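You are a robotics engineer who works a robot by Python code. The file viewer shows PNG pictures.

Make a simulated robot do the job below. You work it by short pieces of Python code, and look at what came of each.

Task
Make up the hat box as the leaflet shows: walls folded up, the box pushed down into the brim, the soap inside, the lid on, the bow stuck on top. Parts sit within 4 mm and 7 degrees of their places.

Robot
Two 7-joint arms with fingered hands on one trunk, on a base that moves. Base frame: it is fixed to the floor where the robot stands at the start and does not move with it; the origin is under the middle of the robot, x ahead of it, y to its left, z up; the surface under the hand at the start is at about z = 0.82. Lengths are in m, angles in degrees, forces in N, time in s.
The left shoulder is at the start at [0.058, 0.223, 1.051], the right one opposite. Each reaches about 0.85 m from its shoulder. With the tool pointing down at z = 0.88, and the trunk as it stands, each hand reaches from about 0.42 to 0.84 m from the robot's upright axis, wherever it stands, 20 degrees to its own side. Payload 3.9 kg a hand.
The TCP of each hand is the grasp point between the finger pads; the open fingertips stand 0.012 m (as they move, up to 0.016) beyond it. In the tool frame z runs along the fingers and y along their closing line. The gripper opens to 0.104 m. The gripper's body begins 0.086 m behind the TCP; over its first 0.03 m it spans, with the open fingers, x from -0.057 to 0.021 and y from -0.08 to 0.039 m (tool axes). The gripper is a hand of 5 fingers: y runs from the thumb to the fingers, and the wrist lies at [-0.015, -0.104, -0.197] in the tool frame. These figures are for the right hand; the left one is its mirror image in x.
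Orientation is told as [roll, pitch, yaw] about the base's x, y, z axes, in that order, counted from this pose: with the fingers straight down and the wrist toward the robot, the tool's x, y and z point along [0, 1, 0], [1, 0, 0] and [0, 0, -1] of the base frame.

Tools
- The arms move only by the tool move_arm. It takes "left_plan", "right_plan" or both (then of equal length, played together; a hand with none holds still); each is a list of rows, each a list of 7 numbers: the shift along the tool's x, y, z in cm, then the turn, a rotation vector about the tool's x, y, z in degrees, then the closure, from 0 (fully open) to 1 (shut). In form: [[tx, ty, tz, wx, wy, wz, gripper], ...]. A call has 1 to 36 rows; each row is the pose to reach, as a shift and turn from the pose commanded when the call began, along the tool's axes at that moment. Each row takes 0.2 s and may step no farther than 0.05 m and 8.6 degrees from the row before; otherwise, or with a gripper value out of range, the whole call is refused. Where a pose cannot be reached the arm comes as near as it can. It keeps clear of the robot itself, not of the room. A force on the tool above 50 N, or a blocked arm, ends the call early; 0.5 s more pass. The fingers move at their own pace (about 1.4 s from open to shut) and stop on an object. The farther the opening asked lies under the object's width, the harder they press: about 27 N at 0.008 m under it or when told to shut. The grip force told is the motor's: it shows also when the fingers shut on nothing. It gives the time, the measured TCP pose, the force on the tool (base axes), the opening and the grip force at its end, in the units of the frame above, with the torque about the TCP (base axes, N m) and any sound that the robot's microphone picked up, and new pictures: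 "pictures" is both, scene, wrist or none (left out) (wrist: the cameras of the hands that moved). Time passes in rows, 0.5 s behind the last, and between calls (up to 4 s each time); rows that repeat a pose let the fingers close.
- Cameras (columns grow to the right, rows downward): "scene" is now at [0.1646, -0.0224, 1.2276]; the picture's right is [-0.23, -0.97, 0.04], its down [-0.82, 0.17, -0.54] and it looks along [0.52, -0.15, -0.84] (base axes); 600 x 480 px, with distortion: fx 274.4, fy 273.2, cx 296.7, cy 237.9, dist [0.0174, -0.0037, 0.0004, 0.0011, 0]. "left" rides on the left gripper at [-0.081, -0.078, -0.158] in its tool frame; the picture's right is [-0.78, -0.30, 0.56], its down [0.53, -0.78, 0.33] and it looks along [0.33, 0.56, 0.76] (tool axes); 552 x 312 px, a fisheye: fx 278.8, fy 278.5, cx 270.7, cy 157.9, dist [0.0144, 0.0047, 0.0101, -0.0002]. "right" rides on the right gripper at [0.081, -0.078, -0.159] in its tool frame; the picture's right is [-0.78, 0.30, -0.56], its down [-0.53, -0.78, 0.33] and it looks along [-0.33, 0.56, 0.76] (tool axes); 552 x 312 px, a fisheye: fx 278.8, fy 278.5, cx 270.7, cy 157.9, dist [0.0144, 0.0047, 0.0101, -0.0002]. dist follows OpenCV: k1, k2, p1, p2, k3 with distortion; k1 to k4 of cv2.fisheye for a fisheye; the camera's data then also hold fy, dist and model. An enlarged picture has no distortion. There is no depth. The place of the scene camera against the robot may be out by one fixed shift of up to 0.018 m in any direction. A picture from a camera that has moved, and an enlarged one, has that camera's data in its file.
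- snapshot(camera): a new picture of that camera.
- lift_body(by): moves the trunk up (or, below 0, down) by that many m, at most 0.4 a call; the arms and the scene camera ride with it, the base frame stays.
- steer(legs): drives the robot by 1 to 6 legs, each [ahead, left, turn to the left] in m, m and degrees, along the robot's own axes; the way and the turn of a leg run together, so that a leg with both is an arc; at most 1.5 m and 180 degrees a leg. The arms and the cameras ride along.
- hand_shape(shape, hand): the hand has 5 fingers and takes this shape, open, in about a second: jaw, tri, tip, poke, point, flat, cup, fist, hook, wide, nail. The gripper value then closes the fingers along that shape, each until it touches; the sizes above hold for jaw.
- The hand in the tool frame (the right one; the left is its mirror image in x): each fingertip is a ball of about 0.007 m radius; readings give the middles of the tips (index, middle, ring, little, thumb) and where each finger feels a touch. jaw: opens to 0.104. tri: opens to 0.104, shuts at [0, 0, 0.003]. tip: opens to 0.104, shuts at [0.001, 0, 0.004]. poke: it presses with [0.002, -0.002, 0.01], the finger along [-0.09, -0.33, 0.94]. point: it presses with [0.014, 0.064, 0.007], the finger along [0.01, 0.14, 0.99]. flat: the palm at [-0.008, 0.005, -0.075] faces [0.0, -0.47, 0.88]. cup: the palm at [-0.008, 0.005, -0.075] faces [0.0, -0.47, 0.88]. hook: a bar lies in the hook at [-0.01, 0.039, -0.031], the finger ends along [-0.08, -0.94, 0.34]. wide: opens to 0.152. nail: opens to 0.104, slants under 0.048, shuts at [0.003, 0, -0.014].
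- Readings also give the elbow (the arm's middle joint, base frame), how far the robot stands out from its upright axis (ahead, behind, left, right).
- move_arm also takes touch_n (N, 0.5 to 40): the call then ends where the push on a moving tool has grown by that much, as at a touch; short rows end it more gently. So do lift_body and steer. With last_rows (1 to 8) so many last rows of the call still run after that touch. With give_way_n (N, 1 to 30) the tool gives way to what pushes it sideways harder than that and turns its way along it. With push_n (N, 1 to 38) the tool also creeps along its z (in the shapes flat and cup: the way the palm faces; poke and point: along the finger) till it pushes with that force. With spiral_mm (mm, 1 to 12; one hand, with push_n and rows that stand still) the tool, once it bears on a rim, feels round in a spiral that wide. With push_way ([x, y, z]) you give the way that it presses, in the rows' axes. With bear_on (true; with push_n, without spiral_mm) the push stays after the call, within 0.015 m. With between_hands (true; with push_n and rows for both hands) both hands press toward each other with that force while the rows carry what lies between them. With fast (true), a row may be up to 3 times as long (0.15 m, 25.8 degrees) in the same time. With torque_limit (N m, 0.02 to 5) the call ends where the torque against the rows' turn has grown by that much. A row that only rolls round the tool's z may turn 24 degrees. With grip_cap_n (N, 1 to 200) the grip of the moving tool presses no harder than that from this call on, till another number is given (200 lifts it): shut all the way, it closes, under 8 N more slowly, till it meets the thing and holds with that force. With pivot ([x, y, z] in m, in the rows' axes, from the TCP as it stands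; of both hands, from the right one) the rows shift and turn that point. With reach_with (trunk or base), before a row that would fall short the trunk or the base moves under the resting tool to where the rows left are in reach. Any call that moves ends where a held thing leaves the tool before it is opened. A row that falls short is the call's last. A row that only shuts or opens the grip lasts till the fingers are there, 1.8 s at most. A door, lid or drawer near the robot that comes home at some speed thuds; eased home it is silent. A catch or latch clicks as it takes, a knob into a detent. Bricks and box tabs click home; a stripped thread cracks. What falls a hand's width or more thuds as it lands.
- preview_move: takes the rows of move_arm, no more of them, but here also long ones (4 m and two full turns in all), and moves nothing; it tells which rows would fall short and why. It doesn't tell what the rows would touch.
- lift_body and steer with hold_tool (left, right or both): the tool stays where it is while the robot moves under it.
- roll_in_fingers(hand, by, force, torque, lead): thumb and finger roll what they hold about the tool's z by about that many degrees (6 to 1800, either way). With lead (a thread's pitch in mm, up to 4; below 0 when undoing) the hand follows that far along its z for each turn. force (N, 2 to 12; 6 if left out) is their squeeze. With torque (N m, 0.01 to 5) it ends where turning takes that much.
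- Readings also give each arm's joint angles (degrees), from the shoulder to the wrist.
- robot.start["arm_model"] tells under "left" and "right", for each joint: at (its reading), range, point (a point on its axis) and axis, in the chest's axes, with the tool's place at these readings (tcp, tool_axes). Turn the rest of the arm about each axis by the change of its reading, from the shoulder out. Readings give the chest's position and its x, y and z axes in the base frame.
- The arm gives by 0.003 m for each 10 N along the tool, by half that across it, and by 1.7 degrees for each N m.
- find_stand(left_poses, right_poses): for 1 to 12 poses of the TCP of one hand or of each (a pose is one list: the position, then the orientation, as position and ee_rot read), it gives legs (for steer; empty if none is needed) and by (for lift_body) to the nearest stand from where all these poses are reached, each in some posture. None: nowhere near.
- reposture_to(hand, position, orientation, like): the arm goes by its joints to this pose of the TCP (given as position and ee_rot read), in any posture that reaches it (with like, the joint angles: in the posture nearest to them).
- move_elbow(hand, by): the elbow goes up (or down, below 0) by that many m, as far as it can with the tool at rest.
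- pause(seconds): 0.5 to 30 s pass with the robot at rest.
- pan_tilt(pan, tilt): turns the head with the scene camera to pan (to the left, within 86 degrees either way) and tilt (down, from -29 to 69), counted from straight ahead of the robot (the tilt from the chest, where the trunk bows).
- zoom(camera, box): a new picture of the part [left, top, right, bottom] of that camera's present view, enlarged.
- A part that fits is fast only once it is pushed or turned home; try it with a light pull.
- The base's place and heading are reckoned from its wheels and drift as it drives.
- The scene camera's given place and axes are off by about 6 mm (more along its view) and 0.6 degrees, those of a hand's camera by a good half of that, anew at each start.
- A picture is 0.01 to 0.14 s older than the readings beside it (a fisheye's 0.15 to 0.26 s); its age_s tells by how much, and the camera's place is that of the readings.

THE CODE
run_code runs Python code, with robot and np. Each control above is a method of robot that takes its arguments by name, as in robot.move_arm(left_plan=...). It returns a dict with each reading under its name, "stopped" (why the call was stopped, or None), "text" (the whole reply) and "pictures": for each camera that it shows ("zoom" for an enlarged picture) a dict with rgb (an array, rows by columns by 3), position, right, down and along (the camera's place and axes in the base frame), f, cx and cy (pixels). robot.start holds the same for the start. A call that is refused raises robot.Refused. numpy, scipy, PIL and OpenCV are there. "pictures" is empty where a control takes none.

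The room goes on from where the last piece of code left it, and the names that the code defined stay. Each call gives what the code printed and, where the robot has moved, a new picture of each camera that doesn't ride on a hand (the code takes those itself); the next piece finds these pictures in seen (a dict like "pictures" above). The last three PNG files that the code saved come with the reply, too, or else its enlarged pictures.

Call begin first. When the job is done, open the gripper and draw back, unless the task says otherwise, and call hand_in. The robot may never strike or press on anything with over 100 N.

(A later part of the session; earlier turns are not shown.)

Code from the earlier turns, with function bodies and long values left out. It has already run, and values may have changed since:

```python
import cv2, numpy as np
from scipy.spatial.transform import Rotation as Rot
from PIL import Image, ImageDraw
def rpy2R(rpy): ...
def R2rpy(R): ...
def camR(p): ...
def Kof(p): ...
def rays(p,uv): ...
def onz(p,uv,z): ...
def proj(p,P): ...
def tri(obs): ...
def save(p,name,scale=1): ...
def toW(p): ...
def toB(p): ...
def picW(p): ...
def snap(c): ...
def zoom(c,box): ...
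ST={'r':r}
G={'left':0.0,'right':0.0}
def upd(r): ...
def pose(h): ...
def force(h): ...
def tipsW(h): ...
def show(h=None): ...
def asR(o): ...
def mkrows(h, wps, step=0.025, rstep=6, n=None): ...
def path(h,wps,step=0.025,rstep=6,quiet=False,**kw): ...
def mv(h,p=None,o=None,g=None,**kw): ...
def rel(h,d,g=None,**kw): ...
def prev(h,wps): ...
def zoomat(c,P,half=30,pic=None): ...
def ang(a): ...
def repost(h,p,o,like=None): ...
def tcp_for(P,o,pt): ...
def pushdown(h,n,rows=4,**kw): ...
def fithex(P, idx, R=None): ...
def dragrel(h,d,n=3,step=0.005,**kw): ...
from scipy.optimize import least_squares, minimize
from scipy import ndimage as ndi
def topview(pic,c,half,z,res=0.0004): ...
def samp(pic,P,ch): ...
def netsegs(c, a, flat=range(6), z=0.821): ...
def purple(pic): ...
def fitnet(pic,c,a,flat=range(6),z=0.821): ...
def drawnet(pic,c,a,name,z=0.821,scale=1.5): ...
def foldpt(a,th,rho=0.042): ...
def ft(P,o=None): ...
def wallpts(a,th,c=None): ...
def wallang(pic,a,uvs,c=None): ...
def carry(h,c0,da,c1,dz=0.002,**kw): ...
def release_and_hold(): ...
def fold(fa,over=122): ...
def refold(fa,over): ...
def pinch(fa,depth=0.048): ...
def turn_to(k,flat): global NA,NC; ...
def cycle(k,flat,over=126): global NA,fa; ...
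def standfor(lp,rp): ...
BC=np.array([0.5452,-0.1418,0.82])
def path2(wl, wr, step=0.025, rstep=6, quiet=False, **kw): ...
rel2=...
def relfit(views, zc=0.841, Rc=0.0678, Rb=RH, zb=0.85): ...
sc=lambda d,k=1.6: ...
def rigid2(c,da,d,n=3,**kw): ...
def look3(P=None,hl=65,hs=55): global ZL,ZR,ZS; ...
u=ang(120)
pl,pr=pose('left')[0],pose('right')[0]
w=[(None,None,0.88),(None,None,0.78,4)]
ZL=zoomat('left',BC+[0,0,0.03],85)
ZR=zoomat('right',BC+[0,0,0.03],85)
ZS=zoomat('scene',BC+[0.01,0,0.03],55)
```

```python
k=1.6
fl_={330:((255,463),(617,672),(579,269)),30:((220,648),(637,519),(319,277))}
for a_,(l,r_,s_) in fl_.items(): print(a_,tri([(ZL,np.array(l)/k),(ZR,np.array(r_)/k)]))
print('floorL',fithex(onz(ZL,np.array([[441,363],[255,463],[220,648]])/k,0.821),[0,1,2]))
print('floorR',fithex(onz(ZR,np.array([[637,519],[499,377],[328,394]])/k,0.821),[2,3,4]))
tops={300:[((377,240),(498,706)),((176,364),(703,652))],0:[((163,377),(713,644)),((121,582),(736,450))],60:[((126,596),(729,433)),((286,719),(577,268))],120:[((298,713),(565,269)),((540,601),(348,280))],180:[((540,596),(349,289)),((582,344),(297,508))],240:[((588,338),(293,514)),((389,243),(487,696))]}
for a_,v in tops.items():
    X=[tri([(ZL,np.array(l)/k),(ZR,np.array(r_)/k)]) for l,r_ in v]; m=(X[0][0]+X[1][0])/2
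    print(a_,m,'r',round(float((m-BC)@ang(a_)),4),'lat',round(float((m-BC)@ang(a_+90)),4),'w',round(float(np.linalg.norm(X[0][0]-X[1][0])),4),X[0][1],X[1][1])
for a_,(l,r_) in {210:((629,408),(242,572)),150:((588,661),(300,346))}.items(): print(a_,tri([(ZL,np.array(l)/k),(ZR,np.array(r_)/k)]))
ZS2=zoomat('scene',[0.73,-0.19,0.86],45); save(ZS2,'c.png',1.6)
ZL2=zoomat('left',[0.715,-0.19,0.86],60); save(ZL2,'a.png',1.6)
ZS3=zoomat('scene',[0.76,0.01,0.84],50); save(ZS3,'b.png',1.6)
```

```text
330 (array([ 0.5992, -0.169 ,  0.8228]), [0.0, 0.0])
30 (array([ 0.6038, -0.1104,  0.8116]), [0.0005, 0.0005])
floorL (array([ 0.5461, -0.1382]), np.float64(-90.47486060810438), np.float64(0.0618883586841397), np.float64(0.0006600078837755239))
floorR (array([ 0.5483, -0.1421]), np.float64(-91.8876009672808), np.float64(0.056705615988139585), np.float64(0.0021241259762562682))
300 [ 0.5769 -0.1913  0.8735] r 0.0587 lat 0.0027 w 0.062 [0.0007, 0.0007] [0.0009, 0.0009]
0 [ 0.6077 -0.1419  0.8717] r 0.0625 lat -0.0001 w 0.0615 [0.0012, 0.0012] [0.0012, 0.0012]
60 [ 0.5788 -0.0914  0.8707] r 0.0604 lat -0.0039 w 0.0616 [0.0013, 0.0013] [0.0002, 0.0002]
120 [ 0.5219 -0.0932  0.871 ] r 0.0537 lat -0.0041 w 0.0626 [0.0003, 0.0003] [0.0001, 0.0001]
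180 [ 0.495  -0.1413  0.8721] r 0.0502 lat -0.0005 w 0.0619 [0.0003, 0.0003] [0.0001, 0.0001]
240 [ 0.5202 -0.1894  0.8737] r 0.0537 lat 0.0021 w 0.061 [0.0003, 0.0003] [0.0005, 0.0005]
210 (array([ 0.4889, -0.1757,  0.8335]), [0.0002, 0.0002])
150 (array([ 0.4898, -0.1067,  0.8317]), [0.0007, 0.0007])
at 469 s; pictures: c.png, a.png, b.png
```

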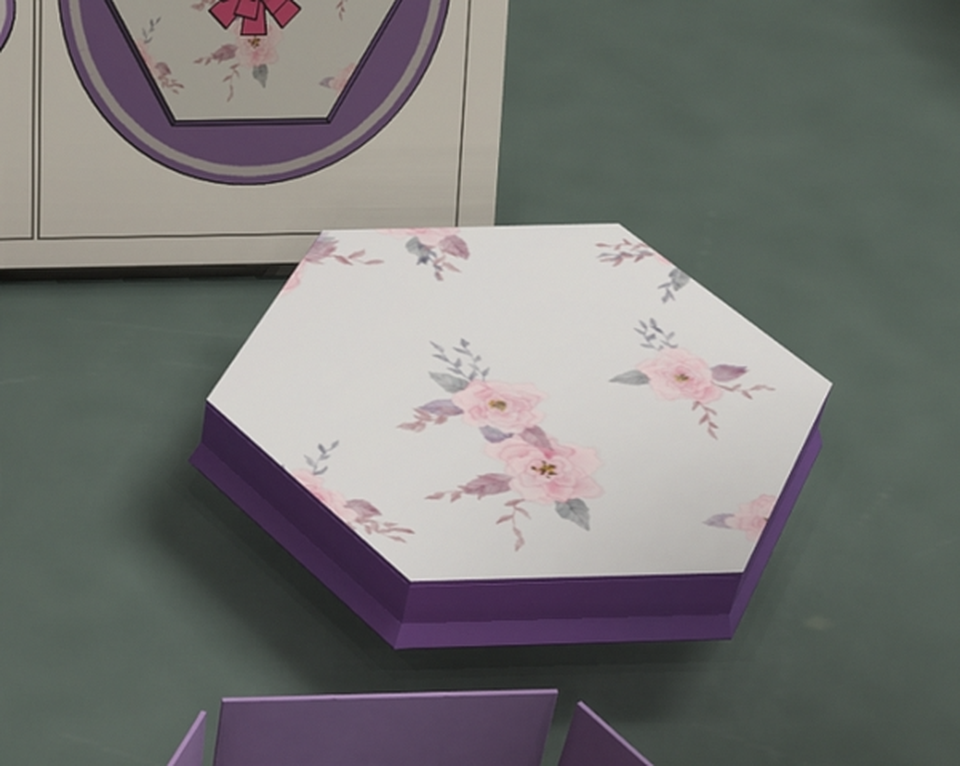

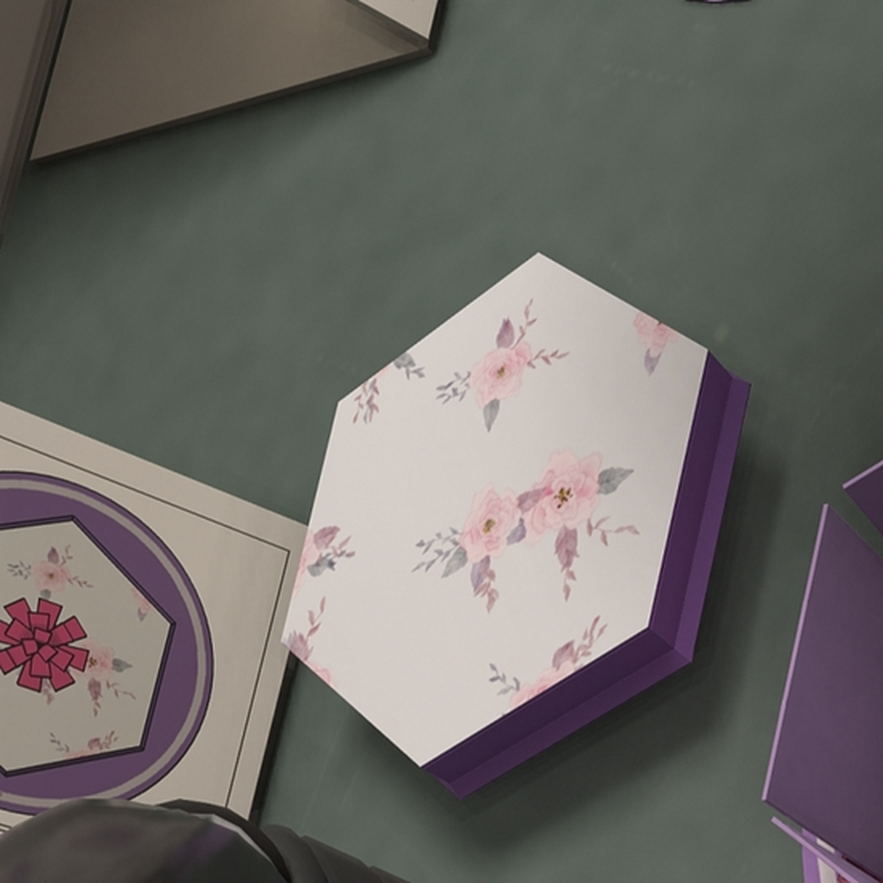

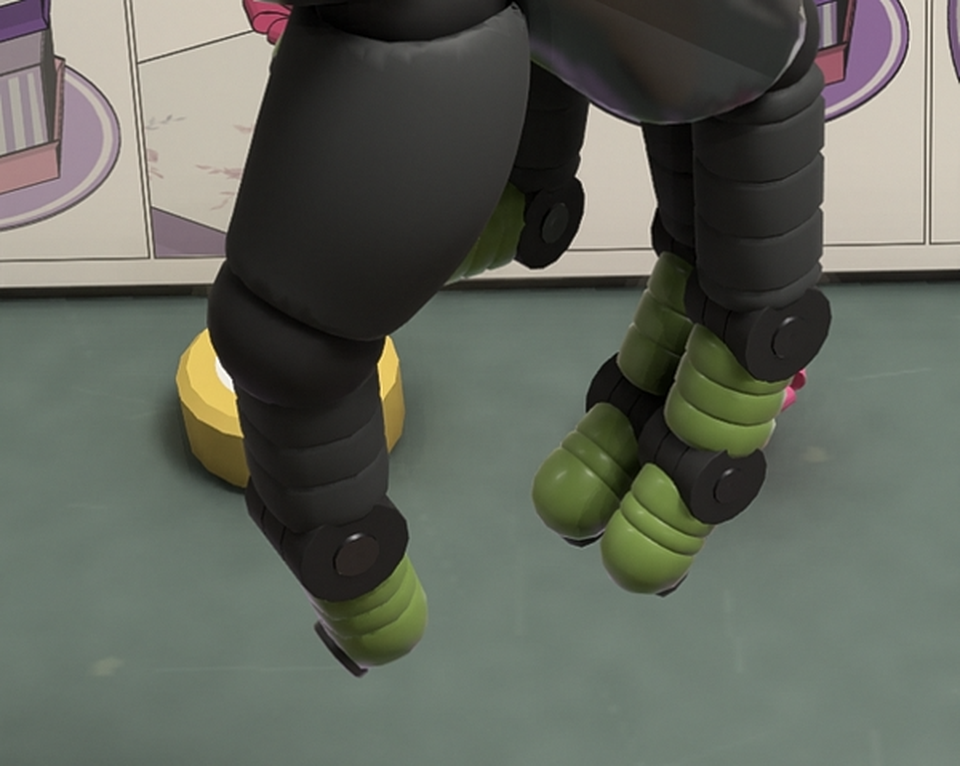

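```python
lv=np.array([[539,253],[338,401],[281,639],[420,767],[649,629],[708,350]])/1.6
for z in (0.855,0.86,0.865): print(z,fithex(onz(ZL2,lv,z),range(6)),fithex(onz(ZS2,np.array([[832,384],[619,223],[322,230],[207,400],[411,582],[743,572]])/1.6,z),range(6)))
LC=np.array([0.712,-0.19,0.86])
VIEWS=[]
def grab(h,P=None):
    P=LC if P is None else P
    pic=snap(h); uv=proj(pic,P)[0]; d=np.linalg.norm(P-pic['position']); half=int(280*0.085/d)
    Z=zoomat(h,P,half,pic); VIEWS.append((h,Z,pose(h))); return uv.round(),round(d,3)
print(grab('left'))
mv('right',[0.50,-0.36,1.0],[0,0,40],quiet=True)
for p,o in [([0.62,-0.03,0.98],[0,0,-45]),([0.66,-0.06,0.99],[0,10,-20]),([0.58,-0.08,0.97],[0,-15,-10]),([0.66,0.0,0.96],[0,-5,-85]),([0.60,-0.05,1.03],[10,0,-60])]:
    r=mv('left',p,o,quiet=True); upd(robot.pause(seconds=0.5)); print(pose('left')[0],grab('left'))
def sheet(ims,name,cols=3,size=330):
    rows=(len(ims)+cols-1)//cols; S_=Image.new('RGB',(cols*size,rows*size))
    for i,im in enumerate(ims):
        im=im if isinstance(im,Image.Image) else Image.fromarray(np.asarray(im).astype(np.uint8))
        S_.paste(im.resize((size,size)),(i%cols*size,i//cols*size))
    S_.save(name)
sheet([v[1]['rgb'] for v in VIEWS],'a.png')
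```

```text
0.855 (array([ 0.7179, -0.1905]), np.float64(-90.21073654908515), np.float64(0.06760322153591017), np.float64(0.0005187463196057955)) (array([ 0.7344, -0.1991]), np.float64(-90.34451990831161), np.float64(0.06761618507469333), np.float64(0.0003888498647315158))
0.86 (array([ 0.7131, -0.1875]), np.float64(-90.21073654908511), np.float64(0.06645506899623775), np.float64(0.0005099360899929956)) (array([ 0.7282, -0.1969]), np.float64(-90.34451990831157), np.float64(0.06675636583417079), np.float64(0.0003839051818127667))
0.865 (array([ 0.7082, -0.1845]), np.float64(-90.21073654908521), np.float64(0.06530691645656536), np.float64(0.0005011258603800596)) (array([ 0.7219, -0.1947]), np.float64(-90.34451990831157), np.float64(0.06589654659364826), np.float64(0.00037896049889411966))
(array([236.,  61.]), np.float64(0.438))
[ 0.6186 -0.0299  0.9803] (array([310.,  90.]), np.float64(0.381))
[ 0.6627 -0.0601  0.9896] (array([369.,  96.]), np.float64(0.332))
[ 0.5785 -0.0808  0.9729] (array([360., 118.]), np.float64(0.364))
[0.6584 0.0016 0.9582] (array([259., 122.]), np.float64(0.397))
[ 0.6013 -0.0512  1.029 ] (array([304., 128.]), np.float64(0.422))
at 482 s; pictures: scene, a.png
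```

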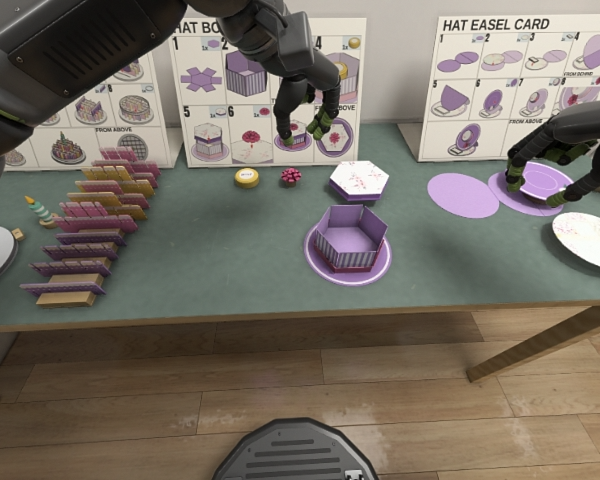

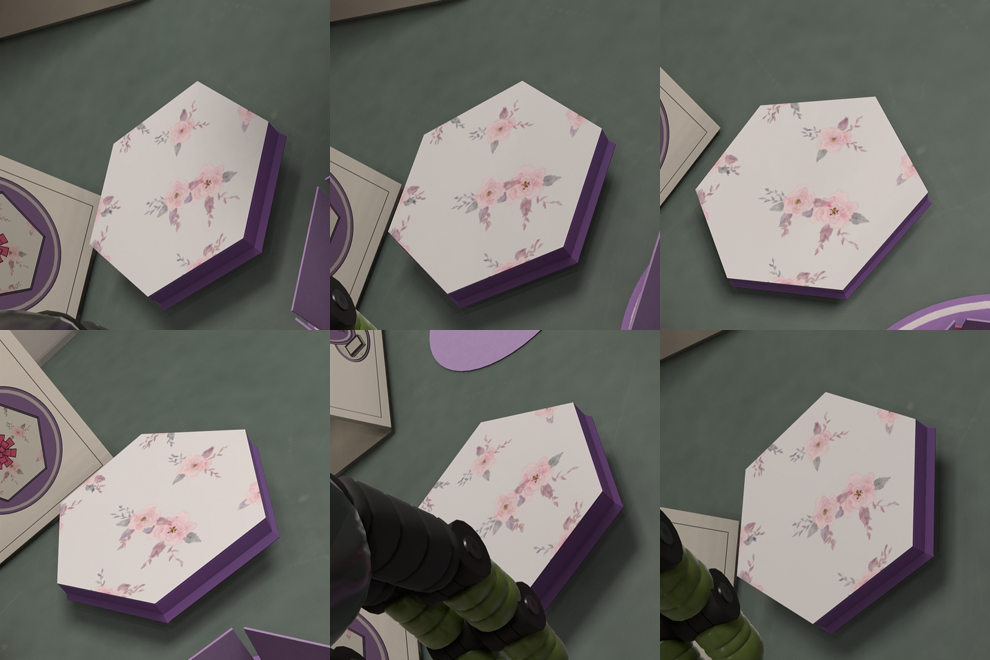

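```python
for p,o in [([0.70,-0.09,0.92],[0,0,-30]),([0.71,-0.08,0.91],[0,15,0])]:
    r=mv('left',p,o,quiet=True); upd(robot.pause(seconds=0.5)); print(pose('left')[0],grab('left'))
mv('left',[0.66,0.0,0.98],[0,0,-20],quiet=True)
mv('left',[0.58,0.2,0.99],[0,0,-20],quiet=True)
for p,o in [([0.62,-0.35,0.99],[0,0,45]),([0.66,-0.32,0.99],[0,10,20]),([0.58,-0.30,0.98],[0,-15,10]),([0.60,-0.33,1.03],[-10,0,60]),([0.65,-0.35,0.96],[0,-5,70]),([0.70,-0.29,0.93],[0,0,30]),([0.71,-0.30,0.92],[0,15,0])]:
    r=mv('right',p,o,quiet=True); upd(robot.pause(seconds=0.5)); print(pose('right')[0],grab('right'))
mv('right',[0.60,-0.33,1.0],[0,0,20],quiet=True)
sheet([v[1]['rgb'] for v in VIEWS[6:]],'a.png')
```

```text
[ 0.6969 -0.0898  0.9195] (array([356., 119.]), np.float64(0.259))
[ 0.7114 -0.0788  0.9108] (array([412., 136.]), np.float64(0.229))
[ 0.6199 -0.3516  0.9886] (array([227.,  94.]), np.float64(0.388))
[ 0.6598 -0.3201  0.9907] (array([176.,  94.]), np.float64(0.333))
[ 0.5786 -0.2994  0.981 ] (array([177., 122.]), np.float64(0.367))
[ 0.5998 -0.3305  1.0294] (array([238., 128.]), np.float64(0.424))
[ 0.6513 -0.3494  0.9621] (array([259., 121.]), np.float64(0.373))
[ 0.6997 -0.2916  0.9275] (array([179., 122.]), np.float64(0.265))
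[ 0.7106 -0.2982  0.9216] (array([130., 137.]), np.float64(0.237))
at 509 s; pictures: scene, a.png
```

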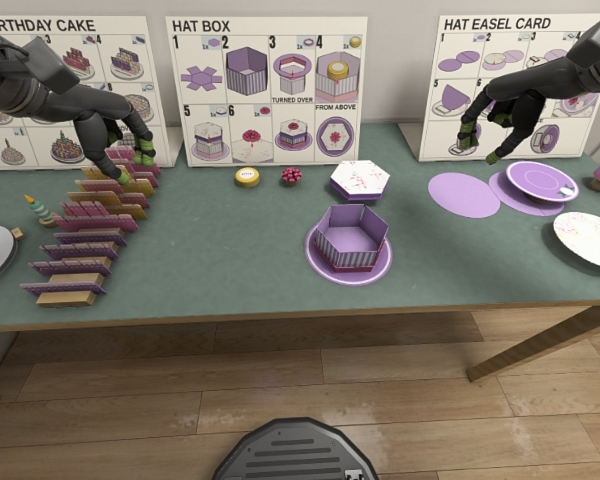

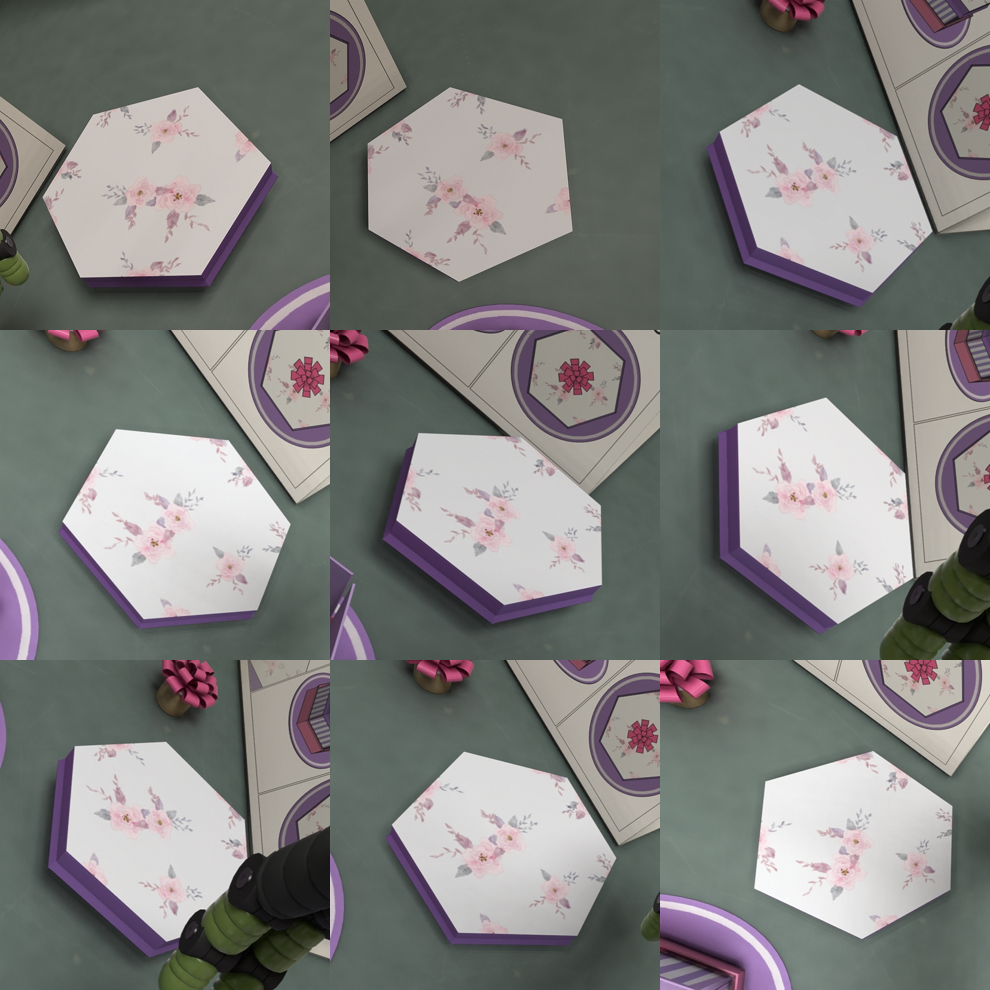

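```python
def corr(pic,c):
    q=dict(pic); Rc=camR(pic); q['position']=np.array(pic['position'])+Rc@c[:3]
    Rn=Rc@Rot.from_rotvec(np.radians(c[3:6])).as_matrix(); q['right'],q['down'],q['along']=Rn.T; return q
def hexpts(x):  # x,y,z,angle(flat dir),R
    return np.array([np.array(x[:3])+x[4]*ang(x[3]+30+60*i) for i in range(6)])
def edgepts(pic,V,w=25,chan=None,thr=12):
    g=ndi.gaussian_filter(np.asarray(pic['rgb']).astype(float)[...,1] if chan is None else chan,1.0); uv=proj(pic,V); c=uv.mean(0); out=[]
    for i in range(len(V)):
        a_,b_=uv[i],uv[(i+1)%len(V)]; t=(b_-a_)/np.linalg.norm(b_-a_); n=np.array([t[1],-t[0]]); n*=np.sign(n@(a_-c))
        for s in np.linspace(0.12,0.88,14):
            p=a_+(b_-a_)*s; d=np.arange(-w,w+0.01,0.25); q=p+d[:,None]*n
            v=ndi.map_coordinates(g,[q[:,1],q[:,0]],order=1,mode='nearest'); gr=-(v[4:]-v[:-4]); j=gr.argmax()
            if gr[j]>thr and 2<j<len(gr)-3 and v[max(0,j-8)]>120:
                lo,hi=max(0,j-6),min(len(gr),j+7); ww=np.clip(gr[lo:hi]-0.5*gr[j],0,None); out.append((i,p+n*(d[2:-2][lo:hi]@ww/ww.sum())))
    return out
def edgeres(pic,V,E):
    uv=proj(pic,V); I=np.array([e[0] for e in E]); Q=np.array([e[1] for e in E]); a_=uv[I]; t=uv[(I+1)%len(V)]-a_; t/=np.linalg.norm(t,axis=1,keepdims=True)
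    return t[:,0]*(Q-a_)[:,1]-t[:,1]*(Q-a_)[:,0]
X=np.r_[0.712,-0.189,0.86,-0.2,0.066,np.zeros(12)]
ci={'left':slice(5,11),'right':slice(11,17)}
for w in (28,10,5):
    E=[edgepts(corr(Z,X[ci[h]]),hexpts(X),w) for h,Z,_ in VIEWS]
    def res(x):
        o=[edgeres(corr(Z,x[ci[h]]),hexpts(x),e)/8 for (h,Z,_),e in zip(VIEWS,E)]
        return np.concatenate(o+[x[5:]/np.tile([0.004]*3+[0.4]*3,2)*0.7])
    s=least_squares(res,X,loss='soft_l1',f_scale=0.3,x_scale=np.r_[[0.001]*3,0.5,0.001,np.tile([0.001]*3+[0.2]*3,2)]); X=s.x
    print(X[:5],X[5:11],X[11:],[round(float(np.median(np.abs(edgeres(corr(Z,X[ci[h]]),hexpts(X),e)))),1) for (h,Z,_),e in zip(VIEWS,E)])
print([len(e) for e in E])
```

```text
[ 0.7093 -0.1897  0.8612 -0.6452  0.0658] [ 0.002  -0.0015  0.0021  0.1072 -0.0667  0.555 ] [ 0.0021  0.0006 -0.0031  0.3681 -0.3327  0.2533] [1.6, 0.5, 2.2, 2.2, 2.7, 1.1, 0.4, 0.7, 1.8, 0.3, 2.0, 1.0, 1.4, 1.2, 1.1]
[ 0.7094 -0.1897  0.861  -0.6417  0.0658] [ 0.0019 -0.0016  0.0022  0.0838 -0.0584  0.5596] [ 0.002   0.0006 -0.0029  0.3703 -0.3279  0.2836] [1.7, 0.5, 2.3, 2.1, 2.8, 1.1, 0.4, 0.6, 1.8, 0.3, 1.8, 1.0, 1.5, 1.2, 1.1]
[ 0.7091 -0.1898  0.8613 -0.6163  0.0658] [ 0.002  -0.0014  0.0017  0.1344 -0.0679  0.5763] [ 0.0022  0.001  -0.0032  0.4329 -0.3695  0.2508] [1.3, 0.5, 1.9, 1.7, 2.5, 1.0, 0.3, 0.8, 2.0, 0.4, 2.1, 0.8, 1.3, 1.4, 1.2]
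[84, 84, 78, 70, 55, 84, 84, 84, 84, 84, 68, 84, 63, 84, 84]
at 509 s; pictures: none, as the robot has not moved
```

```python
CAL={'left':X[5:11].copy(),'right':X[11:17].copy()}; LID=X[:5].copy()
def snap(c):
    p=picW(robot.snapshot(camera=c)['pictures'][c]); return corr(p,CAL[c]) if c in CAL else p
def zoom(c,box):
    p=picW(robot.zoom(camera=c,box=[int(b) for b in box])['pictures']['zoom']); return corr(p,CAL[c]) if c in CAL else p
SC=np.array([0.76,0.06,0.835])
upd(robot.hand_shape(shape='tip',hand='left')); G['left']=0
mv('left',[0.70,0.14,0.94],[0,0,-30],0.4); upd(robot.pause(seconds=0.5))
L=snap('left'); save(L,'l.png',1.5)
ZA=zoomat('left',SC+[0,-0.045,0],85,L); save(ZA,'a.png',1.6)
mv('left',[0.745,0.14,0.92],[0,18,-5],0.4); upd(robot.pause(seconds=0.5))
ZB=zoomat('left',SC+[0,-0.045,0],95); save(ZB,'b.png',1.6)
```

```text
left p [0.7003 0.1397 0.9383] rpy [  0.4   0.3 -30.1] F [0.5 0.1 1. ] w 0.0665 ff 0.9 q [98.8, 40.2, -75.8, 85.6, 78.7, -68.7, 15.9] {}
{'t': 512.0}
left p [0.7439 0.1403 0.9209] rpy [-0.1 18.2 -4.8] F [-0.2  0.3  0.2] w 0.0648 ff 0.1 q [103.0, 21.1, -80.2, 53.4, 77.8, -84.3, 27.3] {}
{'t': 514.2}
at 515 s; pictures: scene, l.png, a.png, b.png
```

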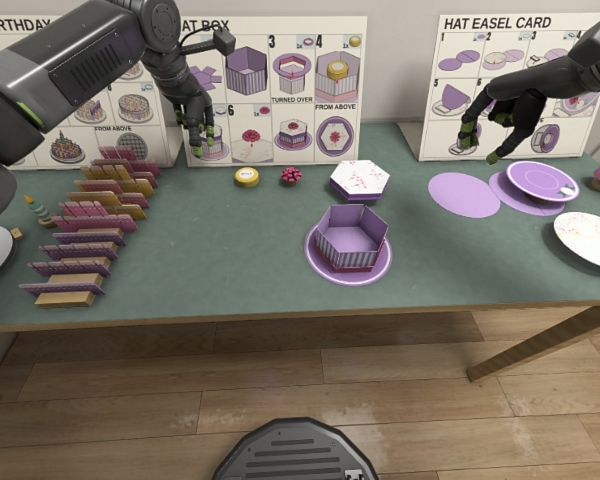

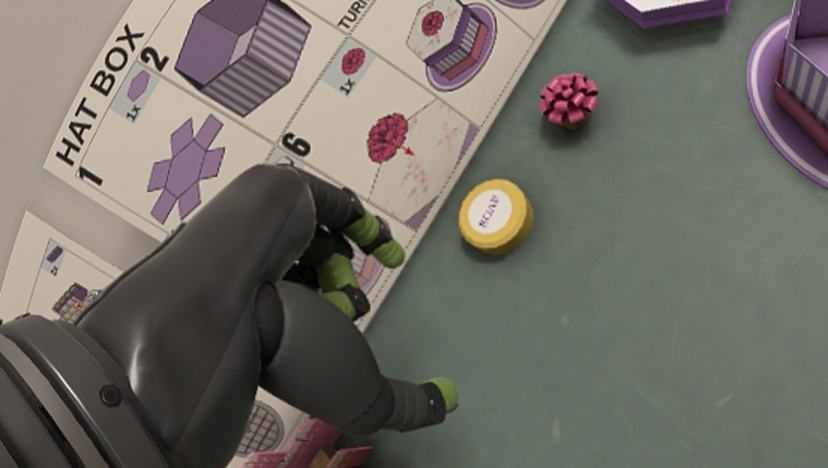

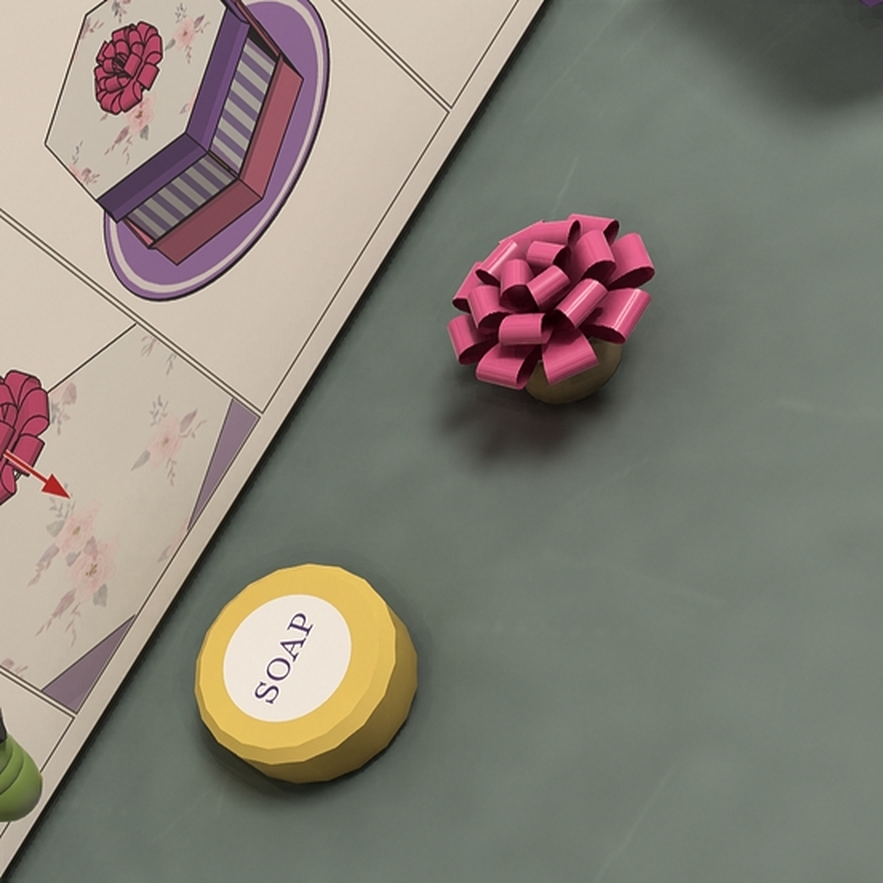

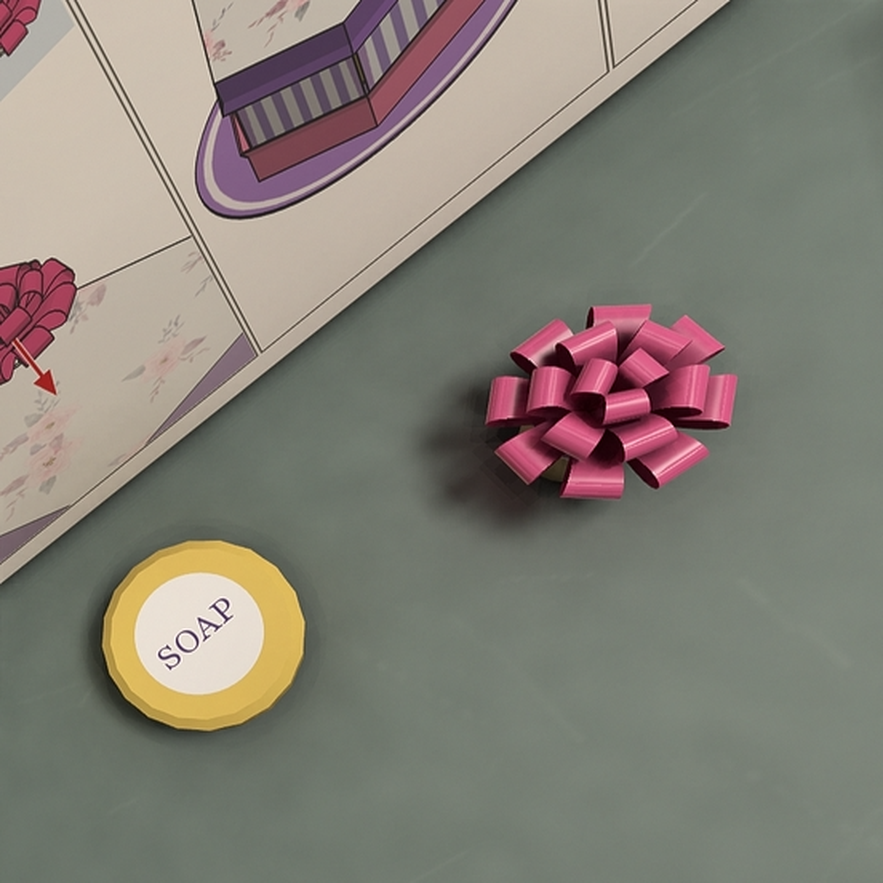

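```python
k=1.6
t=tri([(ZA,np.array([287,657])/k),(ZB,np.array([199,633])/k)]); print('soap top',t)
def circ(P):
    s=least_squares(lambda x:np.linalg.norm(P[:,:2]-x[:2],axis=1)-x[2],[*P[:,:2].mean(0),0.02]); return s.x,np.abs(s.fun).max()
for z in (0.836,0.84):
    print(z,circ(onz(ZB,np.array([[103,645],[130,573],[220,541],[296,597],[305,642],[270,709],[185,730],[120,695]])/k,z)))
print('bottom',circ(onz(ZA,np.array([[417,680],[405,722],[375,758],[330,779],[285,782]])/k,0.823)))
print('leaflet',onz(ZB,np.array([[0,584],[730,0]])/k,0.82))
for a_,b_ in [((652,297),(709,452)),((622,345),(657,488)),((655,272),(732,427)),((639,234),(739,374)),((520,390),(529,484)),((475,376),(495,452)),((551,383),(560,494)),((598,364),(621,499)),((543,308),(605,423)),((569,283),(650,411))]:
    print(tri([(ZA,np.array(a_)/k),(ZB,np.array(b_)/k)]))
print('peg',circ(onz(ZA,np.array([[622,345],[615,373],[595,394],[565,404],[540,400],[527,390]])/k,0.82)))
```

```text
soap top (array([0.7519, 0.0631, 0.8443]), [0.0009, 0.0009])
0.836 (array([0.7522, 0.063 , 0.0274]), np.float64(0.0003863248738921292))
0.84 (array([0.7516, 0.0629, 0.027 ]), np.float64(0.00038036300173018706))
bottom (array([0.7537, 0.064 , 0.0267]), np.float64(0.00033498960883068807))
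leaflet [[ 0.8083  0.1019  0.82  ]
 [ 0.803  -0.1329  0.82  ]]
(array([ 0.7164, -0.0443,  0.8478]), [0.001, 0.001])
(array([ 0.7163, -0.0321,  0.8481]), [0.0015, 0.0015])
(array([ 0.718 , -0.0496,  0.8494]), [0.0012, 0.0012])
(array([ 0.7263, -0.0579,  0.8496]), [0.0011, 0.0011])
(array([ 0.7331, -0.0163,  0.8472]), [0.001, 0.001])
(array([ 0.7434, -0.0154,  0.8507]), [0.0009, 0.0009])
(array([ 0.7271, -0.0193,  0.8474]), [0.0007, 0.0007])
(array([ 0.7186, -0.0259,  0.8488]), [0.0012, 0.0012])
(array([ 0.7337, -0.0321,  0.8565]), [0.001, 0.001])
(array([ 0.7301, -0.0383,  0.8584]), [0.0013, 0.0013])
peg (array([ 0.74  , -0.0387,  0.0118]), np.float64(0.0001750751770357179))
at 515 s; pictures: none, as the robot has not moved
```

```python
mv('left',[0.66,0.12,0.97],[0,0,-40],0.48,quiet=True)
r=mv('left',[0.56,0.0,1.08],[0,0,-90],0.48); upd(robot.pause(seconds=0.5)); print(ST['r']['left_fingertips'],ST['r']['left_grip_width'])
ZS=zoomat('scene',pose('left')[0]+[0.015,0.0,0.04],65)
p,R=pose('left')
im=Image.fromarray(np.asarray(ZS['rgb']).astype(np.uint8)).resize((960,766),Image.LANCZOS); d=ImageDraw.Draw(im)
SH=np.array([0.0145,-0.004,0.002])
for y in np.arange(-0.07,0.071,0.01):
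    for z in np.arange(-0.09,0.011,0.01):
        u_,v_=proj(ZS,p+R@[0,y,z]+SH)[0]*1.6; rr=3 if (abs(y)<1e-6 or abs(z)<1e-6) else 1.5; d.ellipse([u_-rr,v_-rr,u_+rr,v_+rr],fill=(255,255,0))
for tp in tipsW('left'):
    u_,v_=proj(ZS,tp+SH)[0]*1.6; d.ellipse([u_-3,v_-3,u_+3,v_+3],fill=(255,0,0))
im.save('a.png')
```

```text
left p [ 0.5588 -0.0008  1.08  ] rpy [  0.1   0.3 -90.1] F [ 0.1  0.4 -0.3] w 0.0543 ff 0.1 q [107.7, 24.1, -62.0, 82.3, 111.1, -88.8, -23.6] {}
{'t': 519.0}
[[-0.0001, 0.0341, 0.004], [0.0088, -0.0043, -0.0476], [0.0244, -0.0078, -0.0567], [0.0362, -0.0079, -0.0621], [0.0009, -0.035, 0.0031]] 0.0543
at 519 s; pictures: scene, a.png
```

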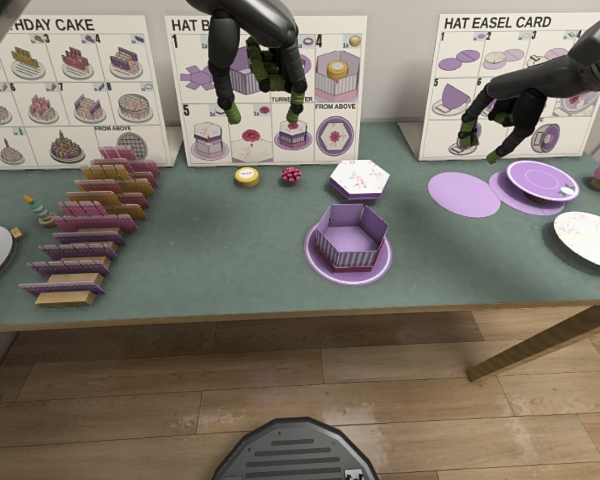

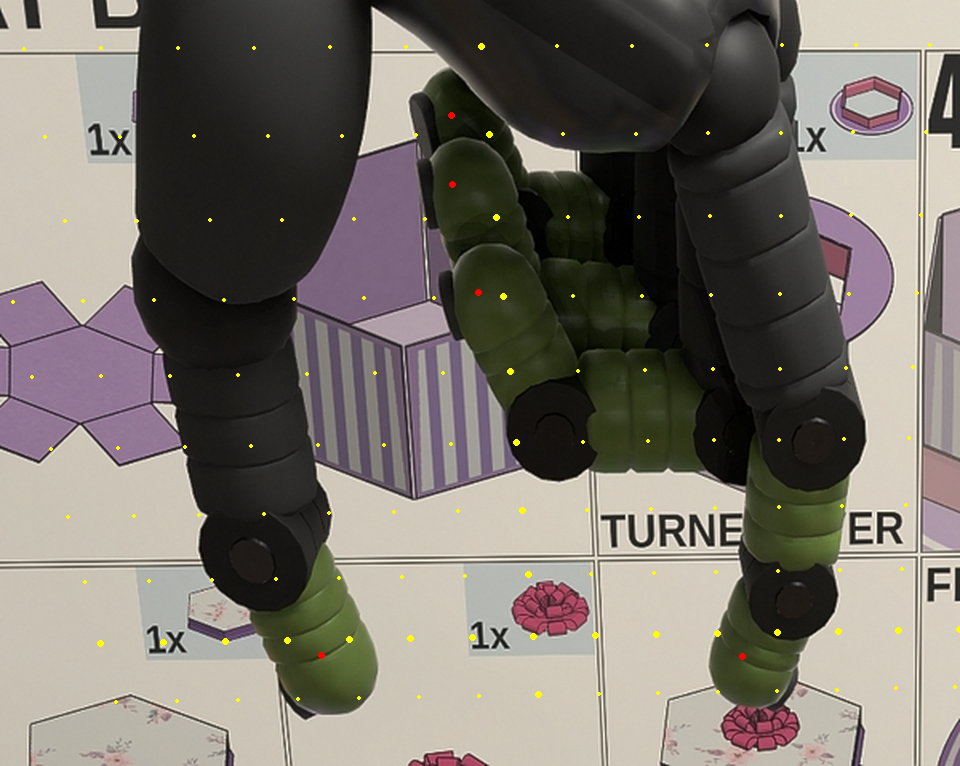

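```python
print(tri([(ZA,np.array([260,415])/1.6),(ZB,np.array([258,353])/1.6)]),tri([(ZA,np.array([135,325])/1.6),(ZB,np.array([192,237])/1.6)]))
SC=np.array([0.7525,0.0632,0.82])
oS=Rot.from_euler('y',-5,degrees=True).as_matrix()@rpy2R([0,0,-90])
TP=np.array([0.0003,-0.0004,0.0035])
prev('left',[(tcp_for(SC+[0,0,0.08],oS,TP),oS,0.35),(tcp_for(SC+[0,0,0.013],oS,TP),oS,0.35),(tcp_for(BC+[0,0,0.12],oS,TP),oS,0.35),(tcp_for(BC+[0,0,0.013],oS,TP),oS,0.35)])
def goto(h,p,o,g=None,tol=0.0008,tries=3,**kw):
    r=mv(h,p,o,g,quiet=True,**kw)
    for i in range(tries):
        if r['stopped']: break
        e=np.array(p)-pose(h)[0]
        if np.linalg.norm(e)<tol: break
        r=mv(h,p,o,g,quiet=True,**kw)
    print(h,'err',pose(h)[0]-np.array(p),r['stopped']); return r
mv('left',tcp_for(SC+[-0.03,0,0.10],oS,TP),oS,0.33,quiet=True)
goto('left',tcp_for(SC+[0,0,0.04],oS,TP),oS,0.33,step=0.015,touch_n=4)
L=snap('left'); save(L,'l.png',1.5)
ZS=zoomat('scene',SC+[0.015,0,0.04],40); save(ZS,'a.png',1.3)
```

```text
(array([0.8072, 0.0021, 0.8345]), [0.001, 0.001]) (array([0.8285, 0.003 , 0.8735]), [0.0013, 0.0013])
every row is in reach
left fingertips at the last pose, as now bent (base frame): [[0.464, -0.223, 0.833], [0.459, -0.185, 0.884], [0.473, -0.179, 0.894], [0.483, -0.175, 0.901], [0.447, -0.156, 0.833]]
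left err [ 0.0002 -0.0005  0.0002] None
at 526 s; pictures: scene, l.png, a.png
```

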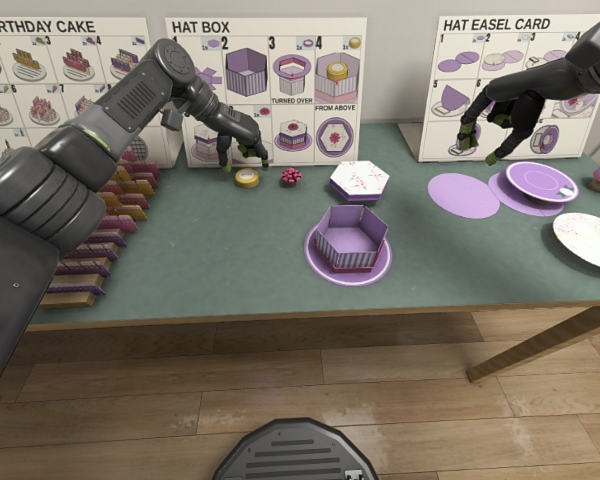

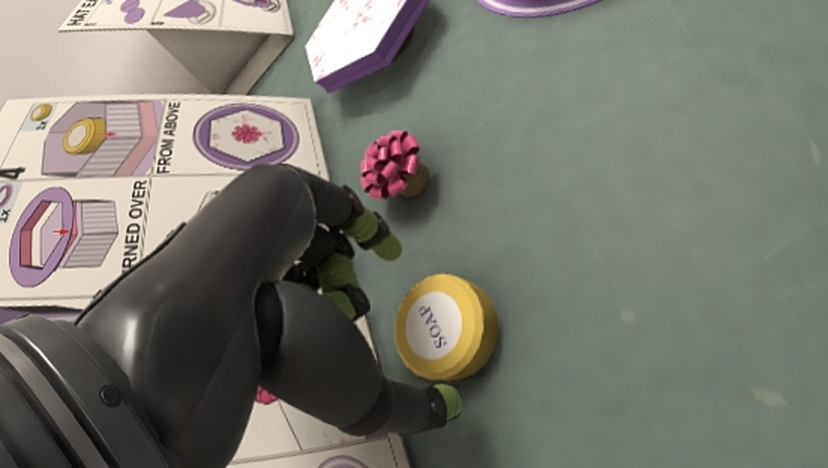

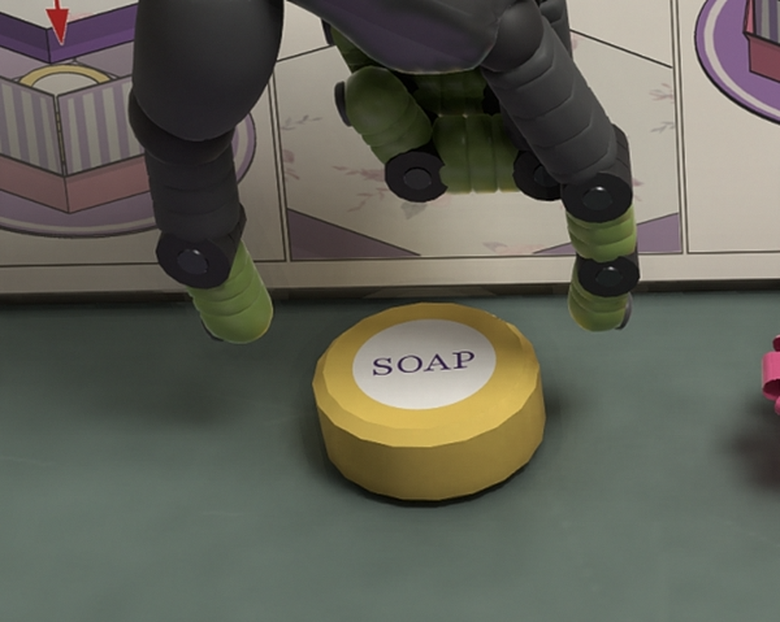

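```python
print(onz(L,[np.array([434,325])/1.5],0.842))
goto('left',tcp_for(SC+[0,0,0.0135],oS,TP),oS,0.33,step=0.006,touch_n=4)
r=path('left',[(None,None,0.42),(None,None,0.5),(None,None,0.7,5)],grip_cap_n=6); print(r['left_fingertips'])
rel('left',[-0.004,0,0.03],step=0.006)
upd(robot.pause(seconds=0.5))
ZA=zoomat('left',pose('left')[0],65); save(ZA,'b.png',1.6)
ZS=zoomat('scene',SC+[0.015,0,0.04],40); save(ZS,'a.png',1.3)
```

```text
[[0.7539 0.0627 0.842 ]]
left err [ 0.0011  0.0004 -0.0005] None
left p [0.753  0.0634 0.8363] rpy [  5.3   0.1 -90.1] F [ 0.5 -0.3 -0.1] w 0.049 ff 5.9 q [90.3, 10.6, -65.2, 31.2, 99.8, -78.8, -75.9] {'left_touch': [[0.0005, 0.0264, 0.0038], None, None, None, [-0.0012, -0.0281, 0.0034]]}
{'t': 532.6}
[[0.0007, 0.0297, 0.0041], [0.0089, -0.0021, -0.0566], [0.0255, -0.0057, -0.0635], [0.037, -0.0061, -0.0698], [0.0, -0.0332, 0.0029]]
left p [0.748  0.0643 0.8668] rpy [  5.   -0.3 -90.1] F [ 0.   0.1 -1.5] w 0.049 ff 6.2 q [92.9, 12.8, -67.4, 35.1, 102.8, -80.0, -72.6] {'left_touch': [[0.0011, 0.0269, 0.0037], None, None, None, [-0.0007, -0.0287, 0.0035]]}
{'t': 534.2}
at 535 s; pictures: scene, b.png, a.png
```

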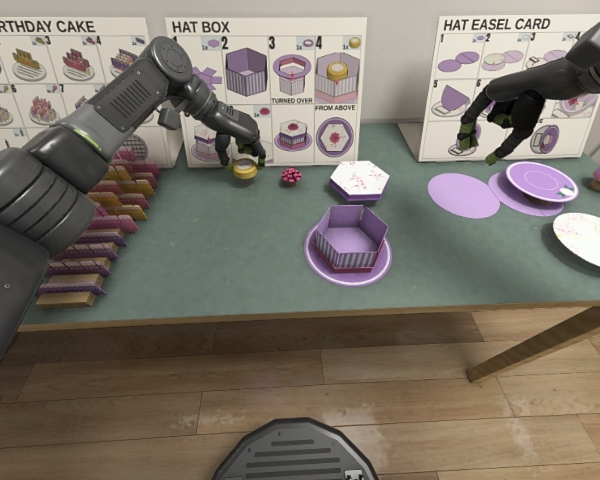

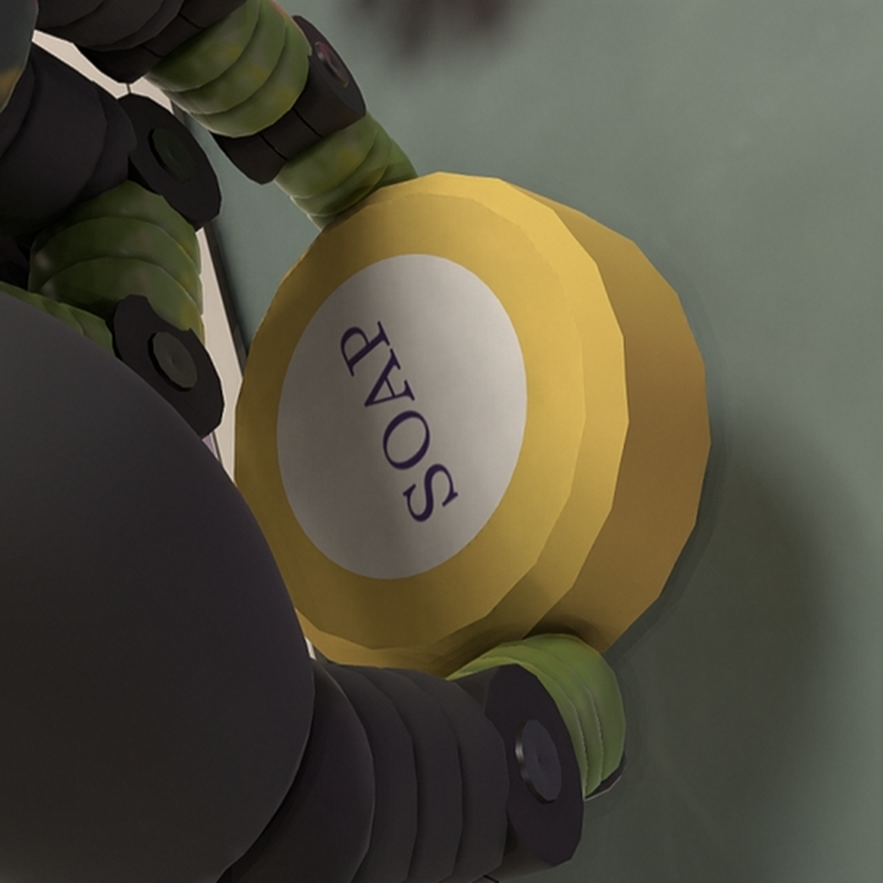

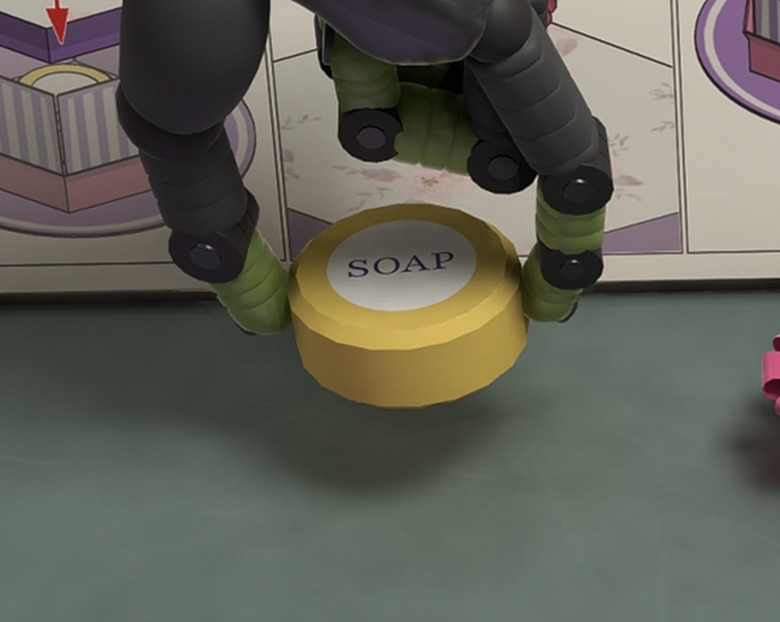

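```python
def label_center(pic,guess_uv):
    im=np.asarray(pic['rgb']).astype(float); m=((im[...,2]/(im[...,0]+1))>0.72).astype(np.uint8)
    n,lab=cv2.connectedComponents(cv2.morphologyEx(m,cv2.MORPH_OPEN,np.ones((3,3),np.uint8))); 
    comp=ndi.binary_fill_holes(lab==lab[int(guess_uv[1]),int(guess_uv[0])]).astype(np.uint8)
    cs,_=cv2.findContours(comp,cv2.RETR_EXTERNAL,cv2.CHAIN_APPROX_NONE); return max(cs,key=len)[:,0,:].astype(float)
cont=label_center(ZA,np.array([480,400])/1.6)
p,R=pose('left')
for z in (0.004,0.006,0.008):
    c_=circ(onz(ZA,cont,p[2]+z)); print(z,c_,c_[0][:2]-p[:2])
path('left',[(tcp_for(SC+[-0.03,0,0.10],oS,TP),oS,None),(tcp_for(BC+[0,0,0.10],oS,TP),oS,None)],step=0.015)
mv('right',[0.55,-0.31,0.95],[0,5,55],quiet=True); upd(robot.pause(seconds=0.5))
ZL=zoomat('left',BC+[0,0,0.05],95); ZR=zoomat('right',BC+[0,0,0.05],95)
save(ZL,'a.png',1.6); save(ZR,'b.png',1.6)
```

```text
0.004 (array([0.7509, 0.062 , 0.0174]), np.float64(0.00016300935800927716)) [ 0.003  -0.0021]
0.006 (array([0.7495, 0.0631, 0.0171]), np.float64(0.00016078851120136448)) [ 0.0016 -0.001 ]
0.008 (array([0.7482, 0.0642, 0.0169]), np.float64(0.0001585676643921681)) [0.0003 0.0001]
left p [ 0.5446 -0.1437  0.9239] rpy [  5.1   0.2 -90.1] F [-0.2  0.4 -0.4] w 0.0485 ff 6.0 q [95.3, 10.6, -74.5, 88.8, 89.9, -67.7, -14.7] {'left_touch': [[-0.0001, 0.0258, 0.0038], None, None, None, [-0.0001, -0.0284, 0.0031]]}
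{'t': 539.9}
at 542 s; pictures: scene, a.png, b.png
```

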